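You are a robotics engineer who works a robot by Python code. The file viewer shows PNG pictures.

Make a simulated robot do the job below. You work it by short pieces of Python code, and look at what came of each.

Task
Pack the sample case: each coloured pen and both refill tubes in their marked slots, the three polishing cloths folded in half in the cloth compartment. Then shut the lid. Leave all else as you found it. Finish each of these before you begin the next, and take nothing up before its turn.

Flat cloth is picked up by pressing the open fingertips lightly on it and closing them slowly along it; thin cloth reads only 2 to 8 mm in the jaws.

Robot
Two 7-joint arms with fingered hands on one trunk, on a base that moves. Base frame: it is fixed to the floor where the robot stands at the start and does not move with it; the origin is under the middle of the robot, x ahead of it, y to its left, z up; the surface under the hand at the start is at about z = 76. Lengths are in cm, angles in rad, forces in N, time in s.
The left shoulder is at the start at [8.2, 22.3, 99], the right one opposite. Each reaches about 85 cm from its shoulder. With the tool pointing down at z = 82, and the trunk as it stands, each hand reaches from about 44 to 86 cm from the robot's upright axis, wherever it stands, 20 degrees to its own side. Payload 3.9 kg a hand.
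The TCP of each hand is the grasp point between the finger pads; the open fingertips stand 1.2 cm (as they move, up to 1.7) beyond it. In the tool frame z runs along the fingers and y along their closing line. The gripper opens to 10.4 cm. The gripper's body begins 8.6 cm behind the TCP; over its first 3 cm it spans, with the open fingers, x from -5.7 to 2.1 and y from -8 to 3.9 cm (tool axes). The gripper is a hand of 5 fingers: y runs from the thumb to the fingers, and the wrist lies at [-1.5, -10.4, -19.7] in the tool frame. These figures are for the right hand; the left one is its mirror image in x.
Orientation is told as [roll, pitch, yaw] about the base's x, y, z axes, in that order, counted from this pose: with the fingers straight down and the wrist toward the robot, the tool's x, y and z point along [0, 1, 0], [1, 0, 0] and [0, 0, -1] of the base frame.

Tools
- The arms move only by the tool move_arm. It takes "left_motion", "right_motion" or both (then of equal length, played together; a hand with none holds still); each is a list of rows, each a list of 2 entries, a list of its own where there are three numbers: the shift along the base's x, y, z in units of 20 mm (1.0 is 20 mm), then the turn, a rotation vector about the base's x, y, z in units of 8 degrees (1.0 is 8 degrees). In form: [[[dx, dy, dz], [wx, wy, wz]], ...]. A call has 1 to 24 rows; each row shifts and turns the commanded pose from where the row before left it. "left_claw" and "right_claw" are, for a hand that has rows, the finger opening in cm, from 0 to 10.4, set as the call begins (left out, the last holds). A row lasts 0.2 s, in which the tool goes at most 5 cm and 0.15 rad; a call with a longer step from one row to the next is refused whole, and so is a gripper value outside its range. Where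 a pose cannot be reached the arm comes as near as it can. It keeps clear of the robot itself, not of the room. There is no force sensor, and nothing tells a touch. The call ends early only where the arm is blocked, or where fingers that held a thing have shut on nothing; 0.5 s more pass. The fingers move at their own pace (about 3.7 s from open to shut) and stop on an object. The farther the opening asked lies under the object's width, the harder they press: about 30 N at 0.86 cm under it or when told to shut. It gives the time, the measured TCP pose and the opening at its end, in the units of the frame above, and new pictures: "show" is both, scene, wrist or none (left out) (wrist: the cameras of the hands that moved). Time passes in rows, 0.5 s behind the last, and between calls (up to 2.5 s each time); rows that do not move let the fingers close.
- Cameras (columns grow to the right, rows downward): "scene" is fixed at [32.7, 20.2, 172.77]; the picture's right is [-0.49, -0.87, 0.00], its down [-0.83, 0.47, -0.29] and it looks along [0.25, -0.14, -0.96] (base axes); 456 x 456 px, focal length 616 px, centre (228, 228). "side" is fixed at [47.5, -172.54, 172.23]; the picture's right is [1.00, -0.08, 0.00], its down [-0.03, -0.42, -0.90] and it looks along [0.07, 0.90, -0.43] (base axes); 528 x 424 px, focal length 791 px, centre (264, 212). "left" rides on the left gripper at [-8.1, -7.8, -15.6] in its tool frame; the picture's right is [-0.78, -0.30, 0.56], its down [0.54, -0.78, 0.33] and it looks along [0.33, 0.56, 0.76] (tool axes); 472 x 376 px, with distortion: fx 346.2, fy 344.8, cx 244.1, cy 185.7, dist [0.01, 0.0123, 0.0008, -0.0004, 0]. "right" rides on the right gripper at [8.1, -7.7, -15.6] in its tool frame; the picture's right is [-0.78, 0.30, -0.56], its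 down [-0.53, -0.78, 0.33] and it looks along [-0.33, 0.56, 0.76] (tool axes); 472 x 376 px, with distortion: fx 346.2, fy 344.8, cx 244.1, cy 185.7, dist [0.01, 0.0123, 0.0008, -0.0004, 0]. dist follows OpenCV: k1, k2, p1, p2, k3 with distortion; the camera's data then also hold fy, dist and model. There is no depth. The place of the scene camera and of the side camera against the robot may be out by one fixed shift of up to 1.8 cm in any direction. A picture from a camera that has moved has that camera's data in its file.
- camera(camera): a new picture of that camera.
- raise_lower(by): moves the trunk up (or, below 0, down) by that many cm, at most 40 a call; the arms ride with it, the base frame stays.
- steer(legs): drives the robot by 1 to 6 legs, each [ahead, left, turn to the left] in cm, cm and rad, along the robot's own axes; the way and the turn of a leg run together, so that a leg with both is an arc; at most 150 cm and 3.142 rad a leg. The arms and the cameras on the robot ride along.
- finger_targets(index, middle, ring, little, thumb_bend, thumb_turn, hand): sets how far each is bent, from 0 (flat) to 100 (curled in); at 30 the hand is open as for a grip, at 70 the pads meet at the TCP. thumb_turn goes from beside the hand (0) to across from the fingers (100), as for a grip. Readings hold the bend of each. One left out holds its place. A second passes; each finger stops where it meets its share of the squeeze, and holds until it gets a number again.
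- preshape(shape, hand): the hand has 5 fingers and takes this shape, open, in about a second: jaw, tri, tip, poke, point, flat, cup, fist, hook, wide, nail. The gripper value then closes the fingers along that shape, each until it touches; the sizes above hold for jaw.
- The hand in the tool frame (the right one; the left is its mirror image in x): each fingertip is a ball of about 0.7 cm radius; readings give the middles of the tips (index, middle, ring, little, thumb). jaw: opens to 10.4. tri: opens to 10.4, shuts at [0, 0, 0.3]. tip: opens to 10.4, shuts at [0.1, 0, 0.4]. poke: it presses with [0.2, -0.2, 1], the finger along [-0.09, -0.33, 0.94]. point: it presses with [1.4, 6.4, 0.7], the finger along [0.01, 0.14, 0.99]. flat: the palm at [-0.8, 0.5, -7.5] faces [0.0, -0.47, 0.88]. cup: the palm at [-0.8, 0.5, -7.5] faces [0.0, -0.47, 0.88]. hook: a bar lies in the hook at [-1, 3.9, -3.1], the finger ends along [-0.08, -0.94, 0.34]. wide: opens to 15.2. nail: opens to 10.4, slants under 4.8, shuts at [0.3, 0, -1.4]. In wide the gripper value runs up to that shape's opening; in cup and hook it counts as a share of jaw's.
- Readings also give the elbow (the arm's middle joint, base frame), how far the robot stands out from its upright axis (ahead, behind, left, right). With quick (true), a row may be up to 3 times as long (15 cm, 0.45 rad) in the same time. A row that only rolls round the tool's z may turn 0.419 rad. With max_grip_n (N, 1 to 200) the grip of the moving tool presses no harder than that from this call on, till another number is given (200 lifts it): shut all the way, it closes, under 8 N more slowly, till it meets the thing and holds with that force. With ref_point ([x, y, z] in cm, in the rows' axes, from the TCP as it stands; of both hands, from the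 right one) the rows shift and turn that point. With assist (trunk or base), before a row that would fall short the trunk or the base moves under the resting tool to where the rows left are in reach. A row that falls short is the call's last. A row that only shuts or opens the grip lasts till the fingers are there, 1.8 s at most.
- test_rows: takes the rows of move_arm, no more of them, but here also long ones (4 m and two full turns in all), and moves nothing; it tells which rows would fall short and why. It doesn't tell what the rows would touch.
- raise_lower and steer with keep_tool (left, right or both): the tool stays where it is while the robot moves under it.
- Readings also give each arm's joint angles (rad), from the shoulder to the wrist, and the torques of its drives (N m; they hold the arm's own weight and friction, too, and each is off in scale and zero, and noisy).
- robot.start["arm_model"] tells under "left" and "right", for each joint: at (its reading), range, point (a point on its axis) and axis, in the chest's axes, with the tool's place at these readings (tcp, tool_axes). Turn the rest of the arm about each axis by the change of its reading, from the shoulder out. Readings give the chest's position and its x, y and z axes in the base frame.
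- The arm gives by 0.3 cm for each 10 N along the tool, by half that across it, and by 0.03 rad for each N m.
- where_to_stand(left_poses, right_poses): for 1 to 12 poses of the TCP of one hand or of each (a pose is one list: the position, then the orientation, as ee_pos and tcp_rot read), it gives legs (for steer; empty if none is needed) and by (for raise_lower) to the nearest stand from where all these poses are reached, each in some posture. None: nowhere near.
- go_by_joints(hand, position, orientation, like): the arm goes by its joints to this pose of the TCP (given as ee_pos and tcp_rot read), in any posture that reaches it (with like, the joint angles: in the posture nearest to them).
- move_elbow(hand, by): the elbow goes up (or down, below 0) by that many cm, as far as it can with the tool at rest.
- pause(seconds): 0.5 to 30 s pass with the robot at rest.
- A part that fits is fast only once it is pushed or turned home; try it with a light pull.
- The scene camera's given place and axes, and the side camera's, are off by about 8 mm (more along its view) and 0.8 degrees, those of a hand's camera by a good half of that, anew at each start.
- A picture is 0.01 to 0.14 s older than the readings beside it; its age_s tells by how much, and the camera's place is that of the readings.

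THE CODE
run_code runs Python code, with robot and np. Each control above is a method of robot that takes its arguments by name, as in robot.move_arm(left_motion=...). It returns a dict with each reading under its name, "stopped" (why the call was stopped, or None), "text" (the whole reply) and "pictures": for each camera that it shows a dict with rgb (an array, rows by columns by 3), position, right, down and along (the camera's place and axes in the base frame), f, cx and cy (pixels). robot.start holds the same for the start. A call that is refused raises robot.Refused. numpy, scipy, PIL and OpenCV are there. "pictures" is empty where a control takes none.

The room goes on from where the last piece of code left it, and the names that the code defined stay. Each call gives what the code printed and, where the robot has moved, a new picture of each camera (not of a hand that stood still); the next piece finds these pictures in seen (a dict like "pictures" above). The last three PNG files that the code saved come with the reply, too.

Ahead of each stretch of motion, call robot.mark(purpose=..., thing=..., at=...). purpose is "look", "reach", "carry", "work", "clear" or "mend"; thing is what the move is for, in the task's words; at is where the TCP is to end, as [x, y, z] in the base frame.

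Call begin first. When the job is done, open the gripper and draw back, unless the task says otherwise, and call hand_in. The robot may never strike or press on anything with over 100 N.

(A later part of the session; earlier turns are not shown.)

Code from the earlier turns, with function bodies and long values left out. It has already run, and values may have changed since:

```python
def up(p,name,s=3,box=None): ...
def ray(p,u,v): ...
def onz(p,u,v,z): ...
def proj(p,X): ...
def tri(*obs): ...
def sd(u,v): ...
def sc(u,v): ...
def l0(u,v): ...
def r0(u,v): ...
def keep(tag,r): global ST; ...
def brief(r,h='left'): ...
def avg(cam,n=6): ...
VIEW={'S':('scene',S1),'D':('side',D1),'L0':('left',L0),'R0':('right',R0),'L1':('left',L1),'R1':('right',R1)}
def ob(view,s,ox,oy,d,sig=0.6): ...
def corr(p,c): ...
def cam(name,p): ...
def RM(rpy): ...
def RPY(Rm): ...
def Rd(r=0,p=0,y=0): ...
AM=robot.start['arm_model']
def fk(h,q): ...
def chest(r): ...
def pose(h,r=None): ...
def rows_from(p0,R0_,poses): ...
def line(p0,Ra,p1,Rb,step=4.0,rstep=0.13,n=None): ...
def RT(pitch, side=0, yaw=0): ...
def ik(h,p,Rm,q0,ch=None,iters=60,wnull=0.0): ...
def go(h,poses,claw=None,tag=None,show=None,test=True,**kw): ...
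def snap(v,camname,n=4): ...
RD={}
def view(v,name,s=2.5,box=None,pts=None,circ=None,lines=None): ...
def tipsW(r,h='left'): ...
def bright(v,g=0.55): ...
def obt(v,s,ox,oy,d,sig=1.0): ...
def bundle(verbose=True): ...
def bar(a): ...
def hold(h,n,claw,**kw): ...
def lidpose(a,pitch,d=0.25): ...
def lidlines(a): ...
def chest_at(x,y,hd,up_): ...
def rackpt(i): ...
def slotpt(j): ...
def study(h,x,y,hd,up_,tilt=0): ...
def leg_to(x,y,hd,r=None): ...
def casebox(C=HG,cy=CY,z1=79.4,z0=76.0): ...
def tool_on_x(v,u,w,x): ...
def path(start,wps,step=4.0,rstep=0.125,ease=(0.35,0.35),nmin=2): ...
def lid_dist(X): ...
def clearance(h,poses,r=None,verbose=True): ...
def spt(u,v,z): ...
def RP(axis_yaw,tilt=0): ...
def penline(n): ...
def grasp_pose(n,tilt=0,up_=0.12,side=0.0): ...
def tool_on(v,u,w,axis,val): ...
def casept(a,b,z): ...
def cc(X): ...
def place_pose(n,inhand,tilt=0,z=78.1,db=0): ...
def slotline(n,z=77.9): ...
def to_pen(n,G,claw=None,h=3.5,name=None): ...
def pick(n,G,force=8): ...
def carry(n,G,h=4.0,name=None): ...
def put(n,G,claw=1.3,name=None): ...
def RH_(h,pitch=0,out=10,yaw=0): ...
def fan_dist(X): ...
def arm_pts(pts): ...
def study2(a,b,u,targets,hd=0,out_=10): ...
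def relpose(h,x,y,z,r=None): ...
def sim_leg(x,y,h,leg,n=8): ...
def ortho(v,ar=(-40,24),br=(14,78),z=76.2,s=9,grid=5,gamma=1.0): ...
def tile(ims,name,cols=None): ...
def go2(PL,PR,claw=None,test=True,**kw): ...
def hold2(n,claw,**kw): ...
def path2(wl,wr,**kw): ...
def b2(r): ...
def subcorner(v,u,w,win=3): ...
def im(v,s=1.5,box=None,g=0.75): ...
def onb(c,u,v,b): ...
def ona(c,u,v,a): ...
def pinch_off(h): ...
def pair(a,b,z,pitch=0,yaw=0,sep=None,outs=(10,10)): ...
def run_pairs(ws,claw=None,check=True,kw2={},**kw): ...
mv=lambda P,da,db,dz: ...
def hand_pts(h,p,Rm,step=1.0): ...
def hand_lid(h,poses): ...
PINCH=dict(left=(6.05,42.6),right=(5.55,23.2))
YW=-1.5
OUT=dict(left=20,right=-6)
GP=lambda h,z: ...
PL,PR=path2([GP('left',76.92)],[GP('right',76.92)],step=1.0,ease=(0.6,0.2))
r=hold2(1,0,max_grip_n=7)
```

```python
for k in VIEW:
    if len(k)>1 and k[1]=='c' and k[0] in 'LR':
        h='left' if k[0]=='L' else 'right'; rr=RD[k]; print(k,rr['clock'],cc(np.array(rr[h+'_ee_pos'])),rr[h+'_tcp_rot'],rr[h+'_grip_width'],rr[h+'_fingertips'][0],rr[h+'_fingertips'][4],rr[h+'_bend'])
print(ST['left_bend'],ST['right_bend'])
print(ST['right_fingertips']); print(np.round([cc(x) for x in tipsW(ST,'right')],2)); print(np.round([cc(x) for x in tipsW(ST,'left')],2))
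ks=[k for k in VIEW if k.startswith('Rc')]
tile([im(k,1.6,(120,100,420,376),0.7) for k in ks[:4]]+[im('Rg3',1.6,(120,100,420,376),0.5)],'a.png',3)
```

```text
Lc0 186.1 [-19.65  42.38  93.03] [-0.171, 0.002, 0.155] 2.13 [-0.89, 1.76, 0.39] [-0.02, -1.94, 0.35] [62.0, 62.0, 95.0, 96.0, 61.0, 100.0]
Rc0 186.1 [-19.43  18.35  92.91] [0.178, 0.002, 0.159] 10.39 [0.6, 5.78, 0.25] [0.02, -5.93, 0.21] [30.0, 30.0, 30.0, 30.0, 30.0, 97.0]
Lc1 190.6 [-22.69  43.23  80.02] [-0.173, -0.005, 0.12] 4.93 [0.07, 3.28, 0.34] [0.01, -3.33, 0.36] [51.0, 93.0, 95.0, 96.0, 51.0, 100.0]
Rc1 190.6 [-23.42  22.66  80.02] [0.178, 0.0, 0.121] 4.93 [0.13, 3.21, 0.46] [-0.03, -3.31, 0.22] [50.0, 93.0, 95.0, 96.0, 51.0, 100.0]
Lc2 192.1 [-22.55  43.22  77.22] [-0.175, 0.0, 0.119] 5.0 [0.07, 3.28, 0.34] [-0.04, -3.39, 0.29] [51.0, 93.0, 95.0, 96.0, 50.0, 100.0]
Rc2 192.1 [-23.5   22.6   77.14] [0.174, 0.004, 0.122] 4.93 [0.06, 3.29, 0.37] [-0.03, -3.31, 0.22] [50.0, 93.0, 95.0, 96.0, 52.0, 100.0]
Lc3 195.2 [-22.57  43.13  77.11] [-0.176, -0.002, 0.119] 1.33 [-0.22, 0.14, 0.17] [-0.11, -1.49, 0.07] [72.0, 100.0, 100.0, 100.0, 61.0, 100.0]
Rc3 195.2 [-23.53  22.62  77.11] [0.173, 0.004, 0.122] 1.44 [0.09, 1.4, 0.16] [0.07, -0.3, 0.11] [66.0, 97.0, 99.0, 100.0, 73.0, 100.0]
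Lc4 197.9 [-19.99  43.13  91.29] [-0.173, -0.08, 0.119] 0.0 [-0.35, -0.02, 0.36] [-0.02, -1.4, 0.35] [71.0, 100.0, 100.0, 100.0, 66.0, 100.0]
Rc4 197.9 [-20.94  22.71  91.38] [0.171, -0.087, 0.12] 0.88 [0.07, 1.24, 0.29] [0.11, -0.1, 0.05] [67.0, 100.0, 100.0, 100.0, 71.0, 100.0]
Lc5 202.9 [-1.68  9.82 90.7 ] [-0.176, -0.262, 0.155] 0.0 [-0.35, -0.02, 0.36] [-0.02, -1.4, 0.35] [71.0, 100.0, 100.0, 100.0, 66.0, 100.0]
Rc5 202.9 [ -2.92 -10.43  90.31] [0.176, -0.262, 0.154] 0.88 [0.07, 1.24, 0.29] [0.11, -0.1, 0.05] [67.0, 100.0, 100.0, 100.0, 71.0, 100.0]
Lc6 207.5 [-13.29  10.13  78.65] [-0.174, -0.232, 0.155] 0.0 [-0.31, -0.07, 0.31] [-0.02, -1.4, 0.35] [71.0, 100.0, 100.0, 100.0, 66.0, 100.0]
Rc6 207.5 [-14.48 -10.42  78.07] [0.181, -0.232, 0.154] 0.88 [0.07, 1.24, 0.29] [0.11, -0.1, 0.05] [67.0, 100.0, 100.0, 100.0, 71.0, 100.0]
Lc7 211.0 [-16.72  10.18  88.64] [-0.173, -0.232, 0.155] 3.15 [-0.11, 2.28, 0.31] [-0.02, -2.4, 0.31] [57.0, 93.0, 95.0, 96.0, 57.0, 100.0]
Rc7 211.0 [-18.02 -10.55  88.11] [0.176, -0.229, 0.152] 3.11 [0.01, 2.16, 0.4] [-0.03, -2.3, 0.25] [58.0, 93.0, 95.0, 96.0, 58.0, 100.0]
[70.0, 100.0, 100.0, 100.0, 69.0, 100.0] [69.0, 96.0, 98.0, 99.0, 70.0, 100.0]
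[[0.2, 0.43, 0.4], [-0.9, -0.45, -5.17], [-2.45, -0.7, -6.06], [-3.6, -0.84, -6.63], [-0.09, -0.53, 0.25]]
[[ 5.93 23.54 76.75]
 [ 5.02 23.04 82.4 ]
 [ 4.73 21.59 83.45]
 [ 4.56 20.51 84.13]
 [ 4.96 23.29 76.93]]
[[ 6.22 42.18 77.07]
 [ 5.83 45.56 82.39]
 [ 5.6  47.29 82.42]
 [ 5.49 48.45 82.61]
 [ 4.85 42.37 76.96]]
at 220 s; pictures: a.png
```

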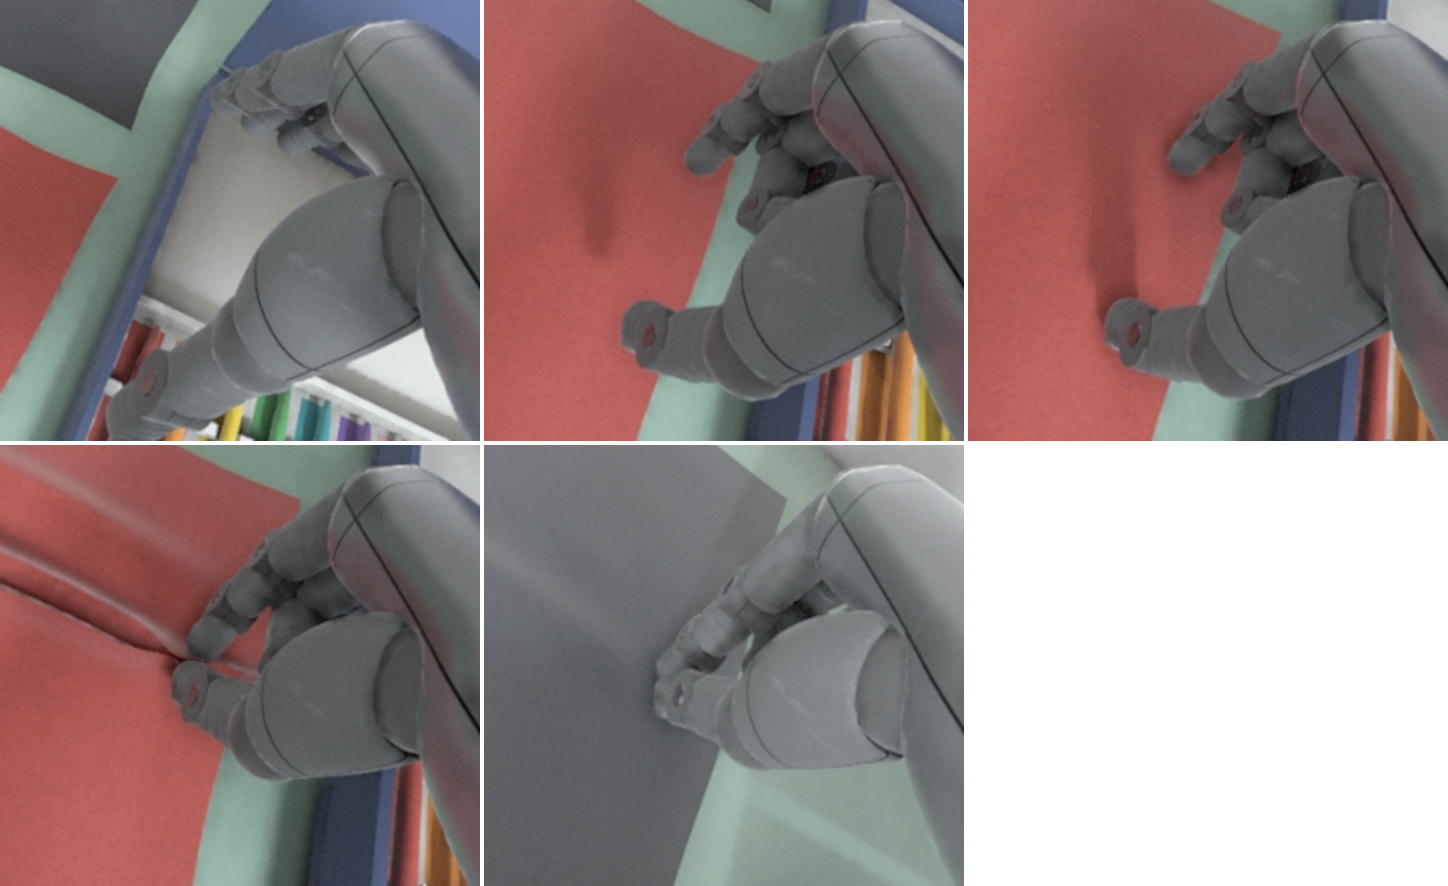

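```python
for b_ in (23.3,23.8,24.3):
    for ou in (-6,-3,0,4):
        P=(casept(5.0,b_,77.1),RH_('right',0,ou,YW)); print(b_,ou,hand_lid('right',[P]),end=' | ')
    print()
for yw in (-1.5,-8,-15):
    print(yw,[float(hand_lid('right',[(casept(5.0,23.6,77.1),RH_('right',0,ou,yw))])[0]) for ou in (-6,-3,0,4,8)])
for pt in (0,-6,6):
    print('pitch',pt,[float(hand_lid('right',[(casept(5.0,23.6,77.1),RH_('right',pt,ou,YW))])[0]) for ou in (-6,-3,0,4,8)])
print(RD['Rc2']['right_joint torques'],RD['Rc1']['right_joint torques']); print(ST['right_joint torques'],RD['Rg2']['right_joint torques'])
print(ST['right_joint angles'],AM['right']['range'])
```

```text
23.3 -6 [1.4] | 23.3 -3 [0.8] | 23.3 0 [0.1] | 23.3 4 [-0.6] | 
23.8 -6 [1.9] | 23.8 -3 [1.2] | 23.8 0 [0.6] | 23.8 4 [-0.2] | 
24.3 -6 [2.4] | 24.3 -3 [1.7] | 24.3 0 [1.1] | 24.3 4 [0.3] | 
-1.5 [1.7, 1.0, 0.4, -0.3, -0.9]
-8 [1.9, 1.3, 0.6, -0.2, -1.1]
-15 [2.3, 1.6, 1.0, 0.2, -0.6]
pitch 0 [1.7, 1.0, 0.4, -0.3, -0.9]
pitch -6 [1.7, 1.0, 0.3, -0.5, -1.3]
pitch 6 [2.2, 1.6, 1.1, 0.6, -0.2]
[11.5, 1.78, 4.98, 2.65, -0.21, 0.07, -0.1] [12.95, 2.13, 6.61, 3.27, -0.75, 0.12, 0.02]
[17.81, 0.42, 3.72, 1.26, -0.55, -0.11, -0.02] [20.29, -2.05, 4.72, 2.56, -0.52, 0.6, 0.0]
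[1.168, -0.077, -1.382, 0.524, 0.581, -0.892, 0.883] [[-1.15192, 2.96706], [-0.40143, 2.56563], [-2.56563, 2.56563], [0.03491, 2.51327], [-2.86234, 2.86234], [-2.00713, 2.00713], [-3.00197, 3.00197]]
at 220 s; pictures: none, as the robot has not moved
```

```python
PINCH['right']=(4.95,23.9); OUT['right']=-2.5
robot.mark(purpose='mend',thing='grey polishing cloth',at=[float(x) for x in GP('right',76.85)[0]])
P0=pose('right'); P1=GP('right',78.2); Ls=line(*P0,*P1,step=0.4)
Ls=[(P0[0]+[0,0,0.5],P0[1])]+path((P0[0]+[0,0,0.5],P0[1]),[P1],step=0.3,rstep=0.02,ease=(1,0.5),nmin=5)
Ls+= [GP('right',z) for z in (78.1,77.8,77.4,77.05,76.85)]
print(len(Ls),hand_lid('right',Ls))
r=go('right',Ls,claw=5.2); b2(r); print(np.round([cc(x) for x in tipsW(r,'right')[[0,4]]],2))
r=hold('right',1,0,max_grip_n=7); b2(r)
snap('Rg4','right'); snap('Lg4','left')
tile([im('Lg4',1.5,None,0.55),im('Rg4',1.5,None,0.55)],'a.png')
```

```text
11 [1.6 1.5 1.4 1.3 1.2 1.2 1.2 1.2 1.2 1.2 1.2]
left [ 6.01 42.67 77.3 ] [-0.351, 0.002, 0.131] w 0.0 tips [-0.39, 0.21, 0.38] [-0.2, -1.17, 0.43] elbow [-31.63  59.16 105.5 ]
right [ 4.97 23.75 77.09] [-0.042, -0.002, 0.133] w 5.21 tips [-0.03, 3.33, 0.48] [-0.14, -3.58, 0.23] elbow [-29.67   7.02 105.6 ]
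t 222.6 fan 12.8 chest z 119.03
[[ 8.3  23.62 76.62]
 [ 1.39 23.68 76.86]]
left [ 5.98 42.67 77.31] [-0.351, 0.0, 0.131] w 0.0 tips [-0.39, 0.21, 0.38] [-0.2, -1.17, 0.43] elbow [-31.64  59.06 105.5 ]
right [ 4.75 23.79 77.09] [-0.042, 0.009, 0.133] w 3.78 tips [0.09, 1.85, 0.31] [-0.04, -2.99, 0.26] elbow [-29.67   7.02 105.6 ]
t 224.1 fan 12.8 chest z 119.02
at 224 s; pictures: scene, right, side, a.png
```

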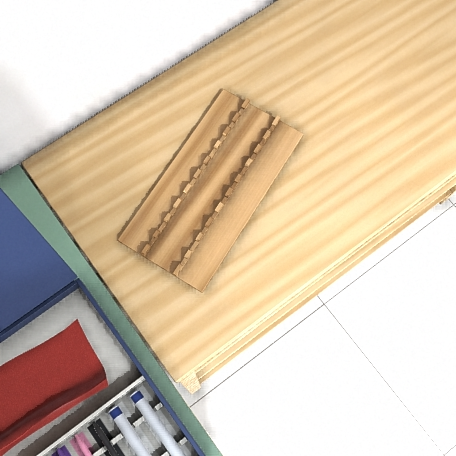

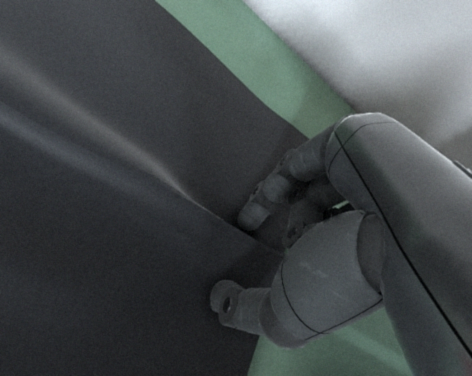

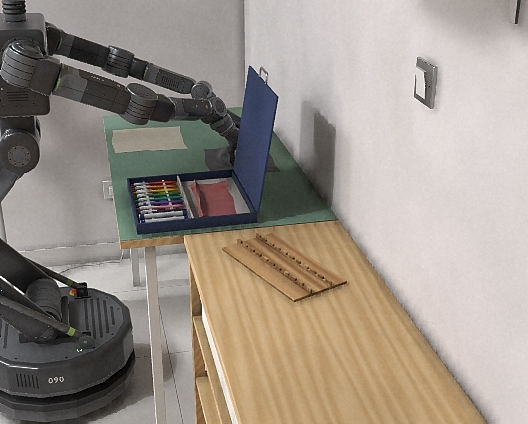

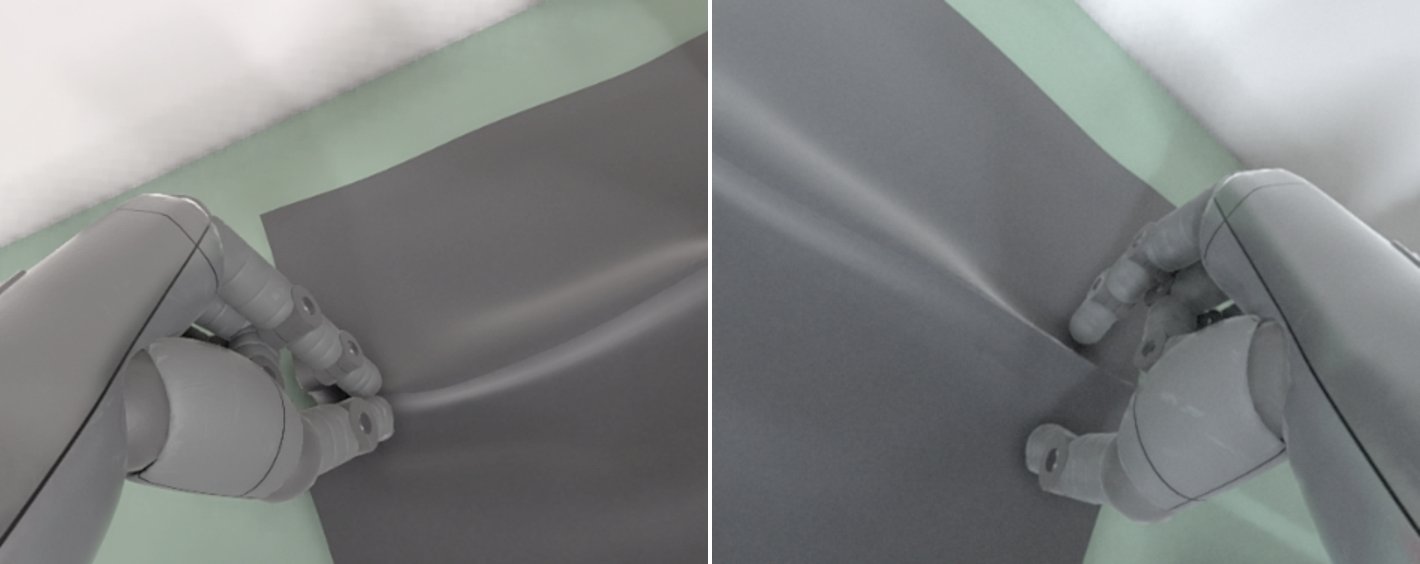

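```python
robot.mark(purpose='work',thing='grey polishing cloth',at=ST['right_ee_pos'])
r=keep('m',robot.move_arm(right_motion=[[[0,0,0.04],[0,0,0]]]+[[[0,0,0],[0,0,0]]]*5,right_claw=0,max_grip_n=14)); b2(r); print(r['stopped'])
snap('Rg5','right'); snap('Lg5','left')
tile([im('Lg5',1.5,None,0.55),im('Rg5',1.5,None,0.55)],'a.png')
```

```text
left [ 6.01 42.66 77.3 ] [-0.351, 0.002, 0.131] w 0.0 tips [-0.39, 0.21, 0.38] [-0.2, -1.17, 0.43] elbow [-31.63  59.16 105.5 ]
right [ 4.85 23.83 77.  ] [-0.042, 0.002, 0.133] w 1.26 tips [0.15, 0.52, 0.15] [-0.02, -1.07, 0.17] elbow [-29.67   7.02 105.5 ]
t 225.8 fan 12.8 chest z 119.02
None
at 226 s; pictures: scene, right, side, a.png
```

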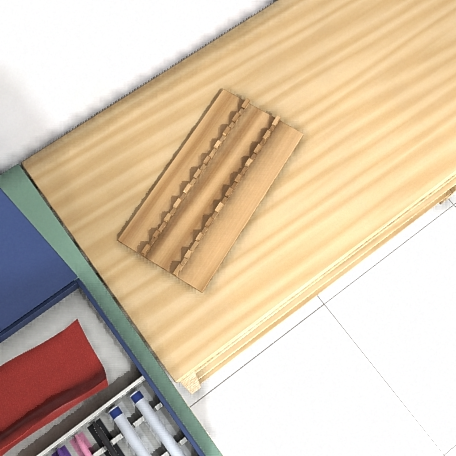

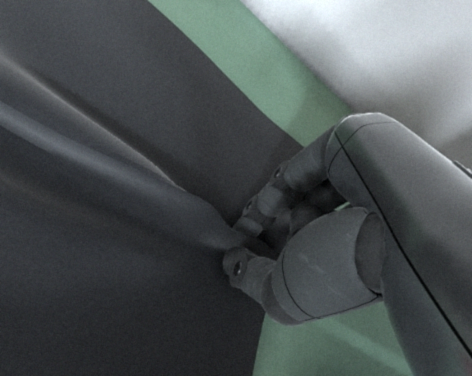

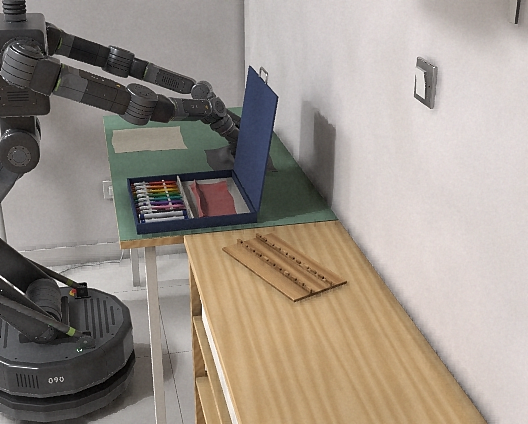

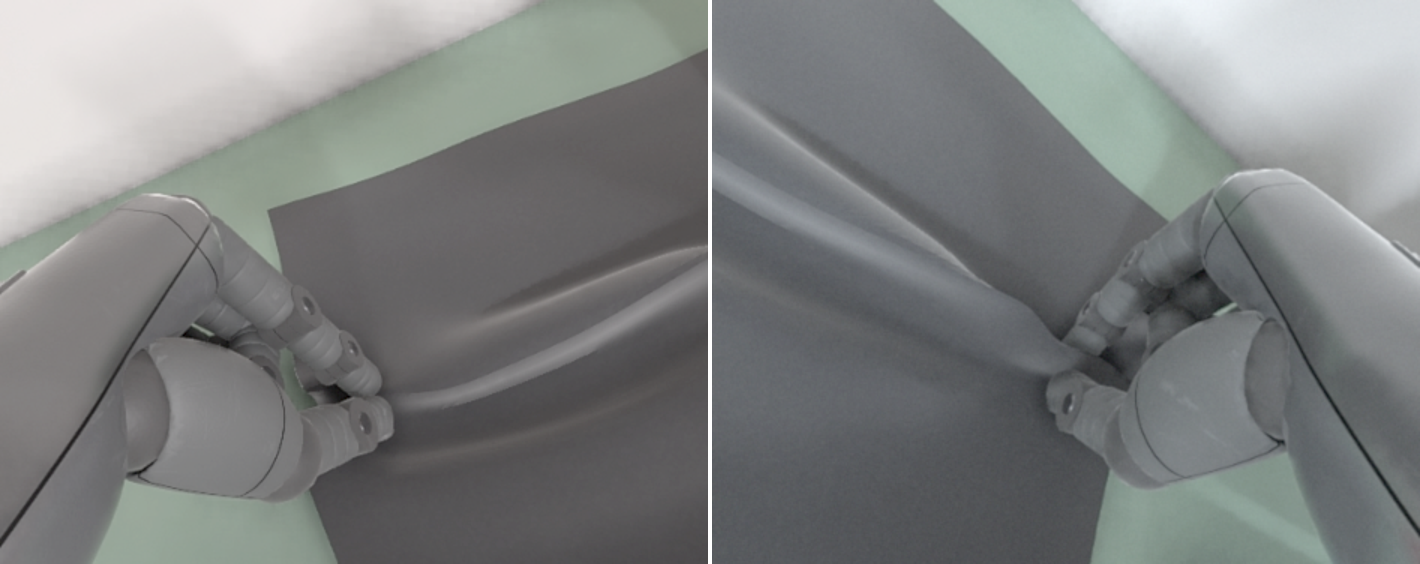

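```python
OFF={h:pinch_off(h) for h in ('left','right')}
pp={h:cc(pose(h)[0]+pose(h)[1]@OFF[h]) for h in OFF}; print(pp)
SEP=float(np.linalg.norm((pp['left']-pp['right'])[:2]))-0.25; mid=(pp['left']+pp['right'])/2
y0=-np.degrees(np.arctan2((pp['left']-pp['right'])[0],(pp['left']-pp['right'])[1])); print(SEP,mid,y0)
ws=[pair(mid[0]-0.2,mid[1]+0.1,80,0,y0,outs=(20,-2.5)),pair(mid[0]-2.5,mid[1]+0.6,86,-1,y0,outs=(19,-2.5)),pair(-3,mid[1]+0.9,91.5,-3,-2,outs=(17,-1)),pair(-11,mid[1]+0.3,94.2,-5,-1,outs=(15,2))]
PL,PR=path2([w[0] for w in ws],[w[1] for w in ws],step=1.9,ease=(0.3,0.35))
print(len(PL),hand_lid('right',PR)); clearance('left',PL); clearance('right',PR)
print([round(float(np.linalg.norm((a[0]+a[1]@OFF['left'])-(b[0]+b[1]@OFF['right']))),1) for a,b in zip(PL,PR)])
print([round(float(np.linalg.norm((a[0]+a[1]@np.array([-8.1,-7.8,-15.6]))-(b[0]+b[1]@np.array([8.1,-7.8,-15.6])))),1) for a,b in zip(PL,PR)])
t=robot.test_rows(left_motion=rows_from(*pose('left'),PL),right_motion=rows_from(*pose('right'),PR)); print(t['text'])
```

```text
{'left': array([ 5.52, 42.26, 77.02]), 'right': array([ 4.58, 23.89, 76.84])}
18.142917436191013 [ 5.05 33.07 76.93] -2.9348719866204327
16 [ 1.2  1.3  1.4  1.7  1.6  1.7  2.1  1.9  2.3  3.2  4.4  5.8  7.4  9.  10.4 11.1]
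rows 16 min arm-lid 21.1 at 0 tcp-lid 26.3 lowest arm z 90.7 ik err 0.01
rows 16 min arm-lid 1.9 at 3 tcp-lid 7.7 lowest arm z 90.1 ik err 0.01
[18.3, 18.2, 18.1, 18.1, 18.1, 18.2, 18.2, 18.2, 18.1, 18.1, 18.1, 18.1, 18.1, 18.1, 18.1, 18.1]
[8.2, 8.1, 8.0, 7.9, 7.8, 7.7, 7.6, 7.5, 7.4, 7.4, 7.3, 7.3, 7.3, 7.3, 7.4, 7.4]
every row is in reach
left fingertips at the last pose, as now bent (base frame): [[43.0, 85.1, 93.9], [41.7, 87.8, 99.5], [41.3, 89.5, 99.7], [40.9, 90.7, 99.9], [41.6, 85.0, 93.7]]
right fingertips at the last pose, as now bent (base frame): [[45.7, 67.4, 94.0], [44.6, 65.9, 99.9], [44.5, 64.2, 100.5], [44.5, 62.9, 100.9], [44.2, 66.9, 93.9]]
at 226 s; pictures: scene, side
```

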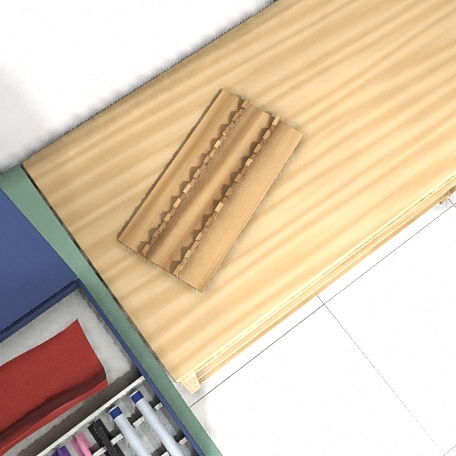

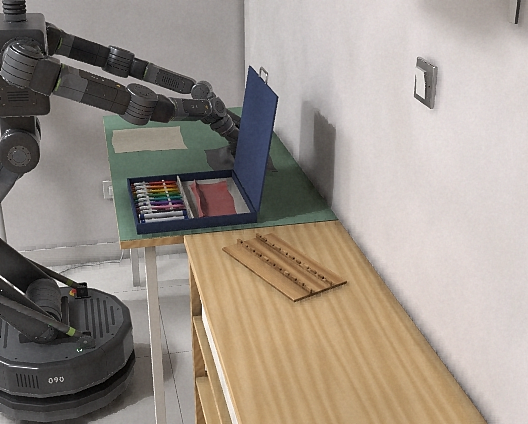

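```python
ws=[pair(mid[0]-0.2,mid[1]+0.1,80,0,y0,outs=(20,-2.5)),pair(mid[0]-2.5,mid[1]+0.6,86,-1,y0,outs=(20,-2.5)),pair(-3,mid[1]+0.9,91.5,-3,-2,outs=(19,0)),pair(-11,mid[1]+0.3,94.2,-5,-1,outs=(15,7))]
PL,PR=path2([w[0] for w in ws],[w[1] for w in ws],step=1.9,ease=(0.3,0.35))
print(len(PL),hand_lid('right',PR))
robot.mark(purpose='work',thing='grey polishing cloth',at=[float(x) for x in PL[-1][0]])
r=go2(PL,PR,claw=0,max_grip_n=15); b2(r)
snap('Rg6','right'); snap('Lg6','left'); snap('Sg6','side')
tile([im('Lg6',1.5,None,0.55),im('Rg6',1.5,None,0.55)],'a.png')
view(bright('Sg6',0.7),'b.png',5,(120,60,300,240))
```

```text
16 [ 1.2  1.3  1.4  1.7  1.6  1.7  2.1  1.9  2.2  3.1  4.3  5.7  7.2  8.8 10.2 10.9]
left [-10.35  42.81  94.15] [-0.26, -0.089, 0.141] w 0.0 tips [-0.19, 0.3, 0.33] [0.2, -0.85, 0.36] elbow [-39.8  74.2 113.4]
right [-10.84  24.07  94.07] [0.12, -0.085, 0.131] w 0.63 tips [0.46, 0.46, 0.27] [0.08, -0.9, 0.27] elbow [-31.    -8.56 108.5 ]
t 229.6 fan 9.4 chest z 118.94
at 230 s; pictures: scene, right, left, side, a.png, b.png
```

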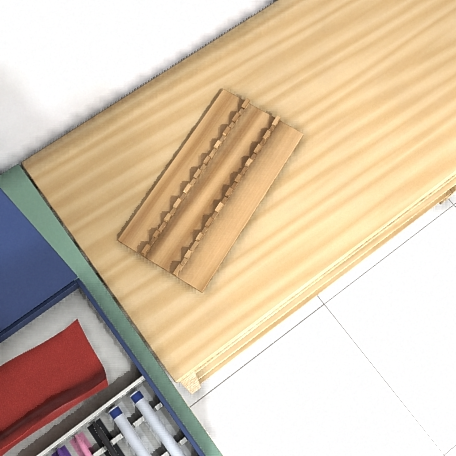

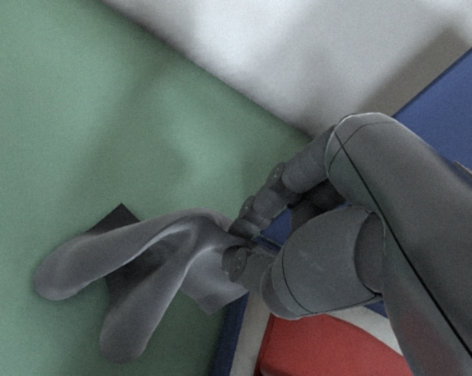

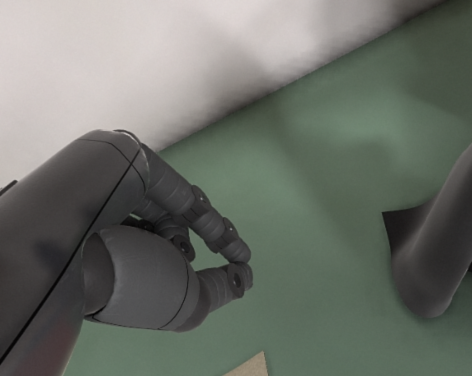

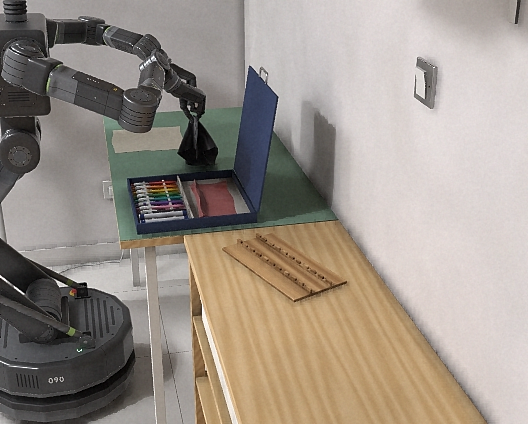

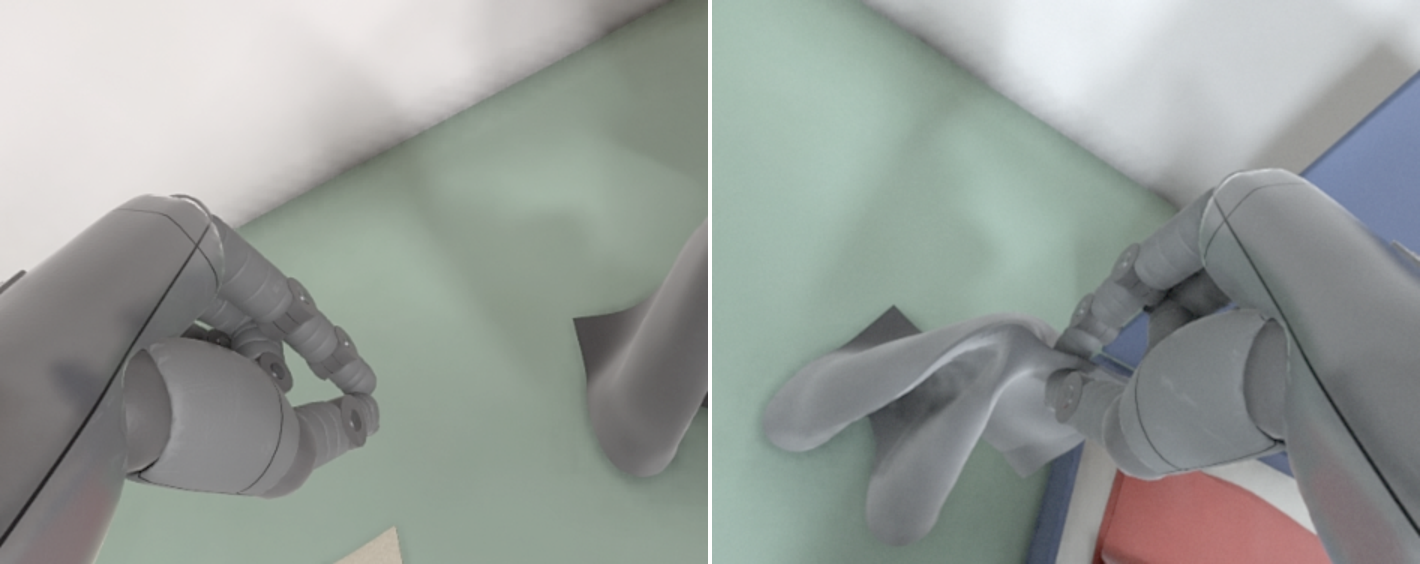

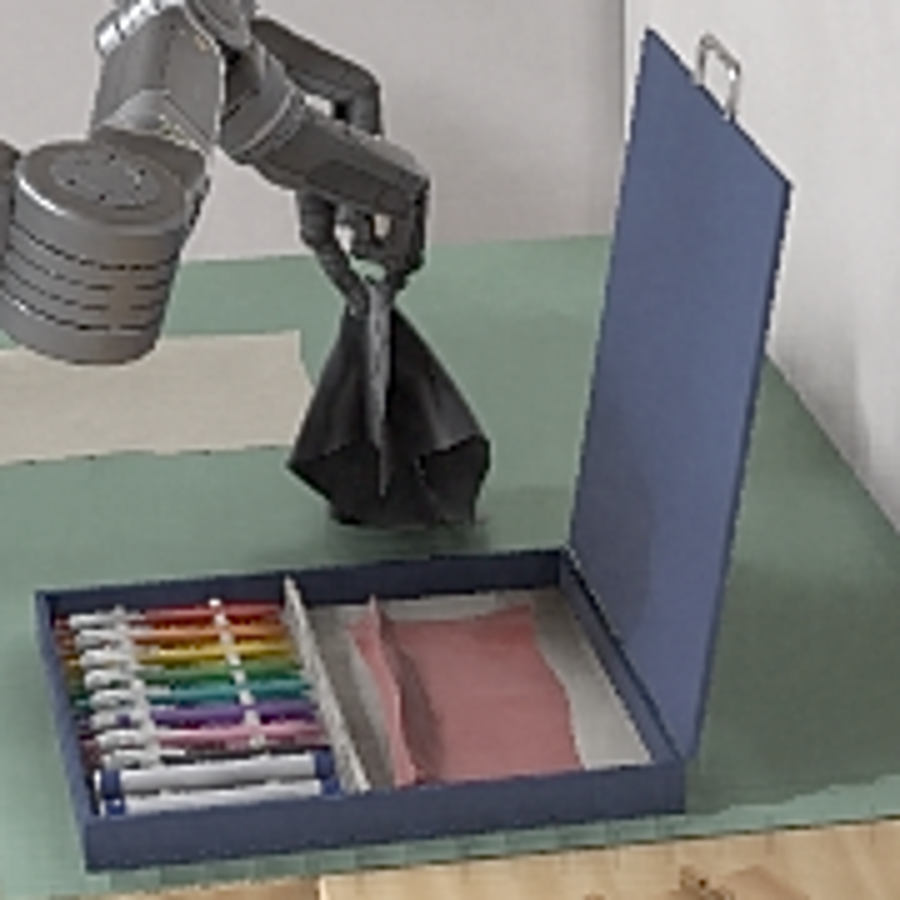

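```python
snap('Rg6','right',8); snap('Lg6','left',8); snap('Dg6','scene')
view(bright('Rg6',0.45),'a.png',4,(20,170,290,376))
tile([ortho('Rg6',(-22,8),(14,44),s=16,gamma=0.5),ortho('Lg6',(-22,8),(14,44),s=16,gamma=0.5)],'b.png')
snap('Sg6','side',8)
view(bright('Sg6',0.4),'c.png',12,(165,100,235,180))
```

```text
at 230 s; pictures: a.png, b.png, c.png
```

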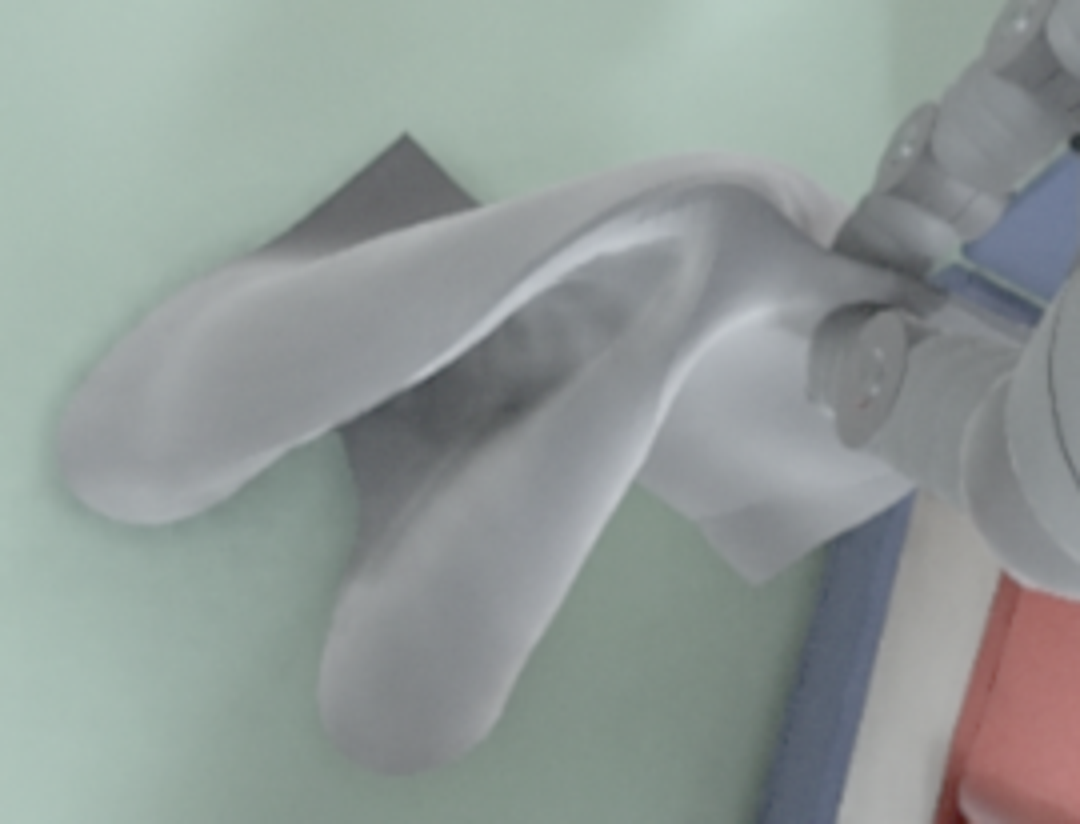

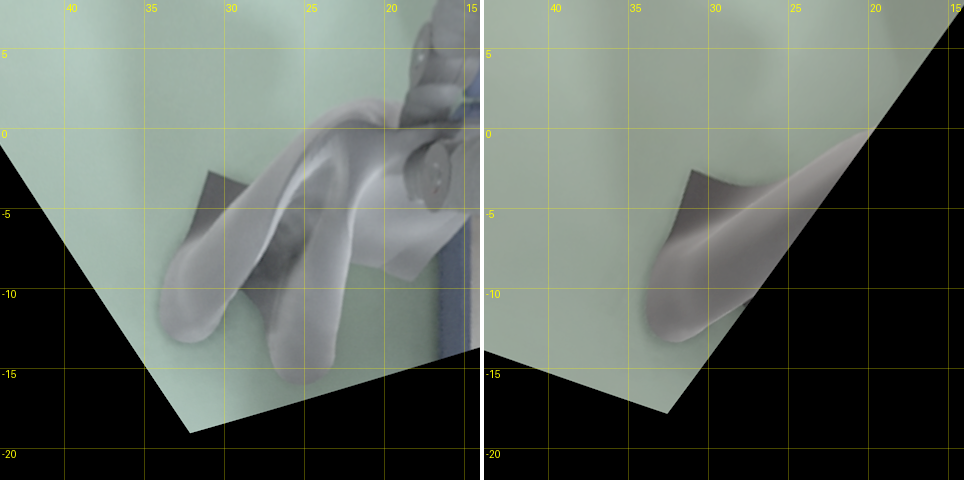

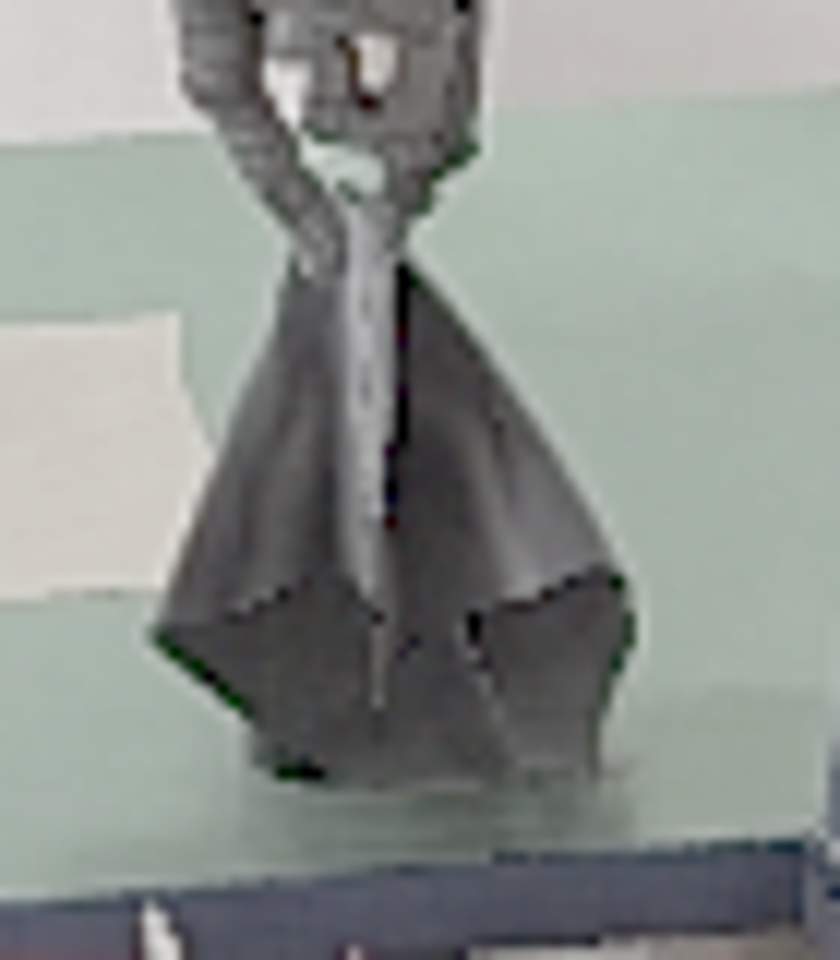

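```python
RP=lambda a,b,z,pt=0,ou=10,yw=0:(lambda Rm:(casept(a,b,z)-Rm@OFF['right'],Rm))(RH_('right',pt,ou,yw))
LPz=lambda a,b,z,pt=0,ou=10,yw=0:(casept(a,b,z),RH_('left',pt,ou,yw))
OFF['right']=pinch_off('right')
def camat(h,P):
    cn,p=VIEW['Lg6' if h=='left' else 'Rg6']; c=dict(cam(cn,p)); p0,R0=pose(h,RD['Lg6']); M=P[1]@R0.T
    c['position']=P[0]+M@(np.array(c['position'])-p0)
    for k in ('right','down','along'): c[k]=M@np.array(c[k])
    return c
tg=np.array([casept(a,b,76.2) for a,b in ((-33,45),(-21,45),(-9,45),(-33,32),(-21,32),(-9,32))])
for P in [LPz(-21,47,88,0,10),LPz(-25,52,90,0,10),LPz(-27,52,90,0,10),LPz(-22,52,92,-15,15),LPz(-20,52,92,-20,20),LPz(-20,50,90,-20,10)]:
    print(cc(P[0]),np.round(proj(camat('left',P),tg)).astype(int).tolist())
wr=[RP(-15,31,100.5,-5,8),RP(-19.5,39,102.5,-4,10),RP(-20.5,38.5,98.5,-2,10),RP(-21,32,90,0,10),RP(-21,22.8,81.5,0,10)]
wl=[LPz(-11,51,100,-8,15),LPz(-13,59,102,-12,15),LPz(-15,59,99.5,-15,15),LPz(-18,55.5,95,-18,15),LPz(-20,51,91,-20,15)]
PL,PR=path2(wl,wr,step=2.2)
print(len(PL)); clearance('left',PL); clearance('right',PR)
t=robot.test_rows(left_motion=rows_from(*pose('left'),PL),right_motion=rows_from(*pose('right'),PR)); print(t['text'])
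camd=lambda PL,PR:[round(float(np.linalg.norm((a[0]+a[1]@np.array([-8.1,-7.8,-15.6]))-(b[0]+b[1]@np.array([8.1,-7.8,-15.6])))),1) for a,b in zip(PL,PR)]
print(camd(PL,PR))
def fanpath(PL):
    q=np.array(ST['left_joint angles']); o=[]
    for p,Rm in PL:
        q,ep,er,pts=ik('left',p,Rm,q,chest(ST)); o.append(round(float(fan_dist(arm_pts(pts)).min()-6.5),1))
    return o
print(fanpath(PL))
```

```text
[-21.  47.  88.] [[406, 475], [320, 286], [270, 175], [652, 404], [482, 213], [392, 108]]
[-25.  52.  90.] [[443, 372], [357, 225], [304, 133], [659, 297], [507, 154], [420, 69]]
[-27.  52.  90.] [[425, 341], [347, 207], [297, 121], [626, 266], [489, 137], [408, 58]]
[-22.  52.  92.] [[505, 515], [388, 314], [331, 215], [790, 448], [548, 250], [447, 162]]
[-20.  52.  92.] [[546, 623], [395, 360], [332, 251], [882, 556], [562, 299], [450, 203]]
[-20.  50.  90.] [[550, 639], [395, 346], [336, 231], [1079, 617], [593, 269], [465, 168]]
23
rows 23 min arm-lid 27.7 at 0 tcp-lid 29.3 lowest arm z 99.5 ik err 0.02
rows 23 min arm-lid 10.1 at 0 tcp-lid 15.5 lowest arm z 95.4 ik err 0.01
every row is in reach
left fingertips at the last pose, as now bent (base frame): [[32.4, 91.9, 90.8], [29.7, 94.0, 95.5], [29.0, 95.7, 95.7], [28.7, 97.0, 95.9], [31.3, 92.1, 90.3]]
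right fingertips at the last pose, as now bent (base frame): [[36.0, 64.4, 81.4], [35.7, 62.1, 87.3], [35.7, 60.3, 87.7], [35.8, 59.0, 88.0], [34.7, 63.9, 81.5]]
[8.7, 8.7, 8.8, 9.0, 9.1, 9.1, 9.1, 9.2, 9.5, 10.3, 11.5, 13.0, 13.9, 14.9, 15.9, 16.7, 17.2, 17.8, 18.4, 19.1, 19.8, 20.5, 20.9]
[9.3, 9.1, 8.9, 8.6, 8.3, 8.0, 7.6, 7.2, 6.8, 6.5, 6.1, 5.7, 5.1, 4.6, 4.2, 4.1, 4.0, 4.1, 4.1, 4.1, 4.2, 4.3, 4.4]
at 230 s; pictures: scene, side
```

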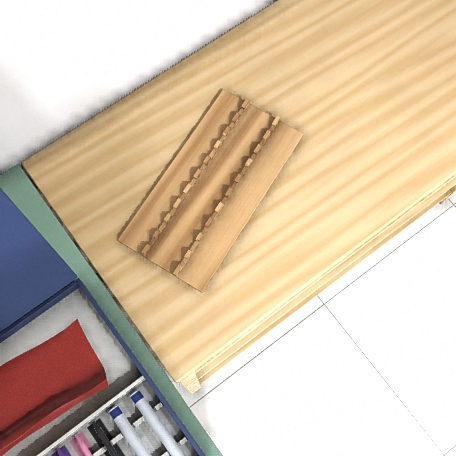

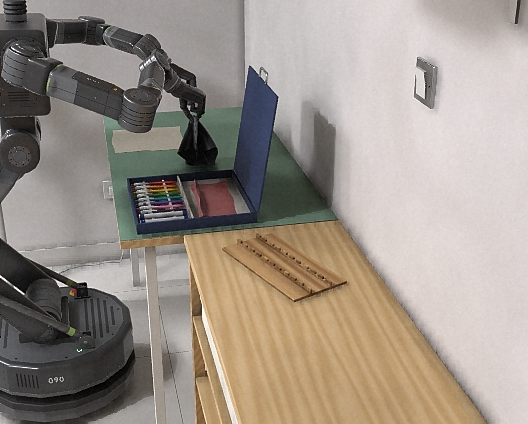

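```python
wr=[RP(-11.5,29.5,99.5,-5,8),RP(-12,38,102.3,-4,10)]
wl=[LPz(-12,51,96,-3,13),LPz(-14,61,96,0,10)]
PL,PR=path2(wl,wr,step=2.0)
print(len(PL),camd(PL,PR),fanpath(PL))
# least distance between the outlines of the two hands
def hh(PL,PR):
    o=[]
    for a,b in zip(PL,PR):
        X,ra=hand_pts('left',*a); Y,rb=hand_pts('right',*b); o.append(round(float((np.linalg.norm(X[:,None]-Y[None],axis=2)-ra[:,None]-rb[None]).min()),1))
    return o
print(hh(PL,PR))
robot.mark(purpose='mend',thing='grey polishing cloth',at=[float(x) for x in PR[-1][0]])
r=keep('m2',robot.move_arm(left_motion=rows_from(*pose('left'),PL),right_motion=rows_from(*pose('right'),PR),left_claw=5.0)); print(r['stopped']); b2(r)
snap('Rg7','right',8); snap('Lg7','left',8); snap('Sg7','side',8)
tile([im('Lg7',1.5,None,0.5),im('Rg7',1.5,None,0.5)],'a.png')
view(bright('Sg7',0.45),'b.png',8,(150,50,250,170))
```

```text
11 [9.1, 9.9, 10.6, 11.3, 12.0, 12.5, 13.0, 13.4, 13.7, 14.0, 14.1] [9.2, 8.9, 8.5, 8.1, 7.7, 7.3, 7.0, 6.7, 6.4, 6.1, 6.0]
[3.5, 4.3, 5.0, 5.7, 6.4, 6.9, 7.4, 7.8, 8.1, 8.4, 8.5]
None
left [-14.01  61.03  96.06] [-0.175, 0.0, 0.152] w 5.08 tips [0.01, 3.11, 0.44] [-0.03, -3.38, 0.29] elbow [-50.99  80.31 117.5 ]
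right [-11.81  37.73 102.52] [0.176, -0.073, 0.154] w 0.63 tips [0.46, 0.46, 0.27] [0.08, -0.9, 0.27] elbow [-27.19   3.5  113.1 ]
t 233.0 fan 5.9 chest z 118.96
at 233 s; pictures: scene, right, left, side, a.png, b.png
```

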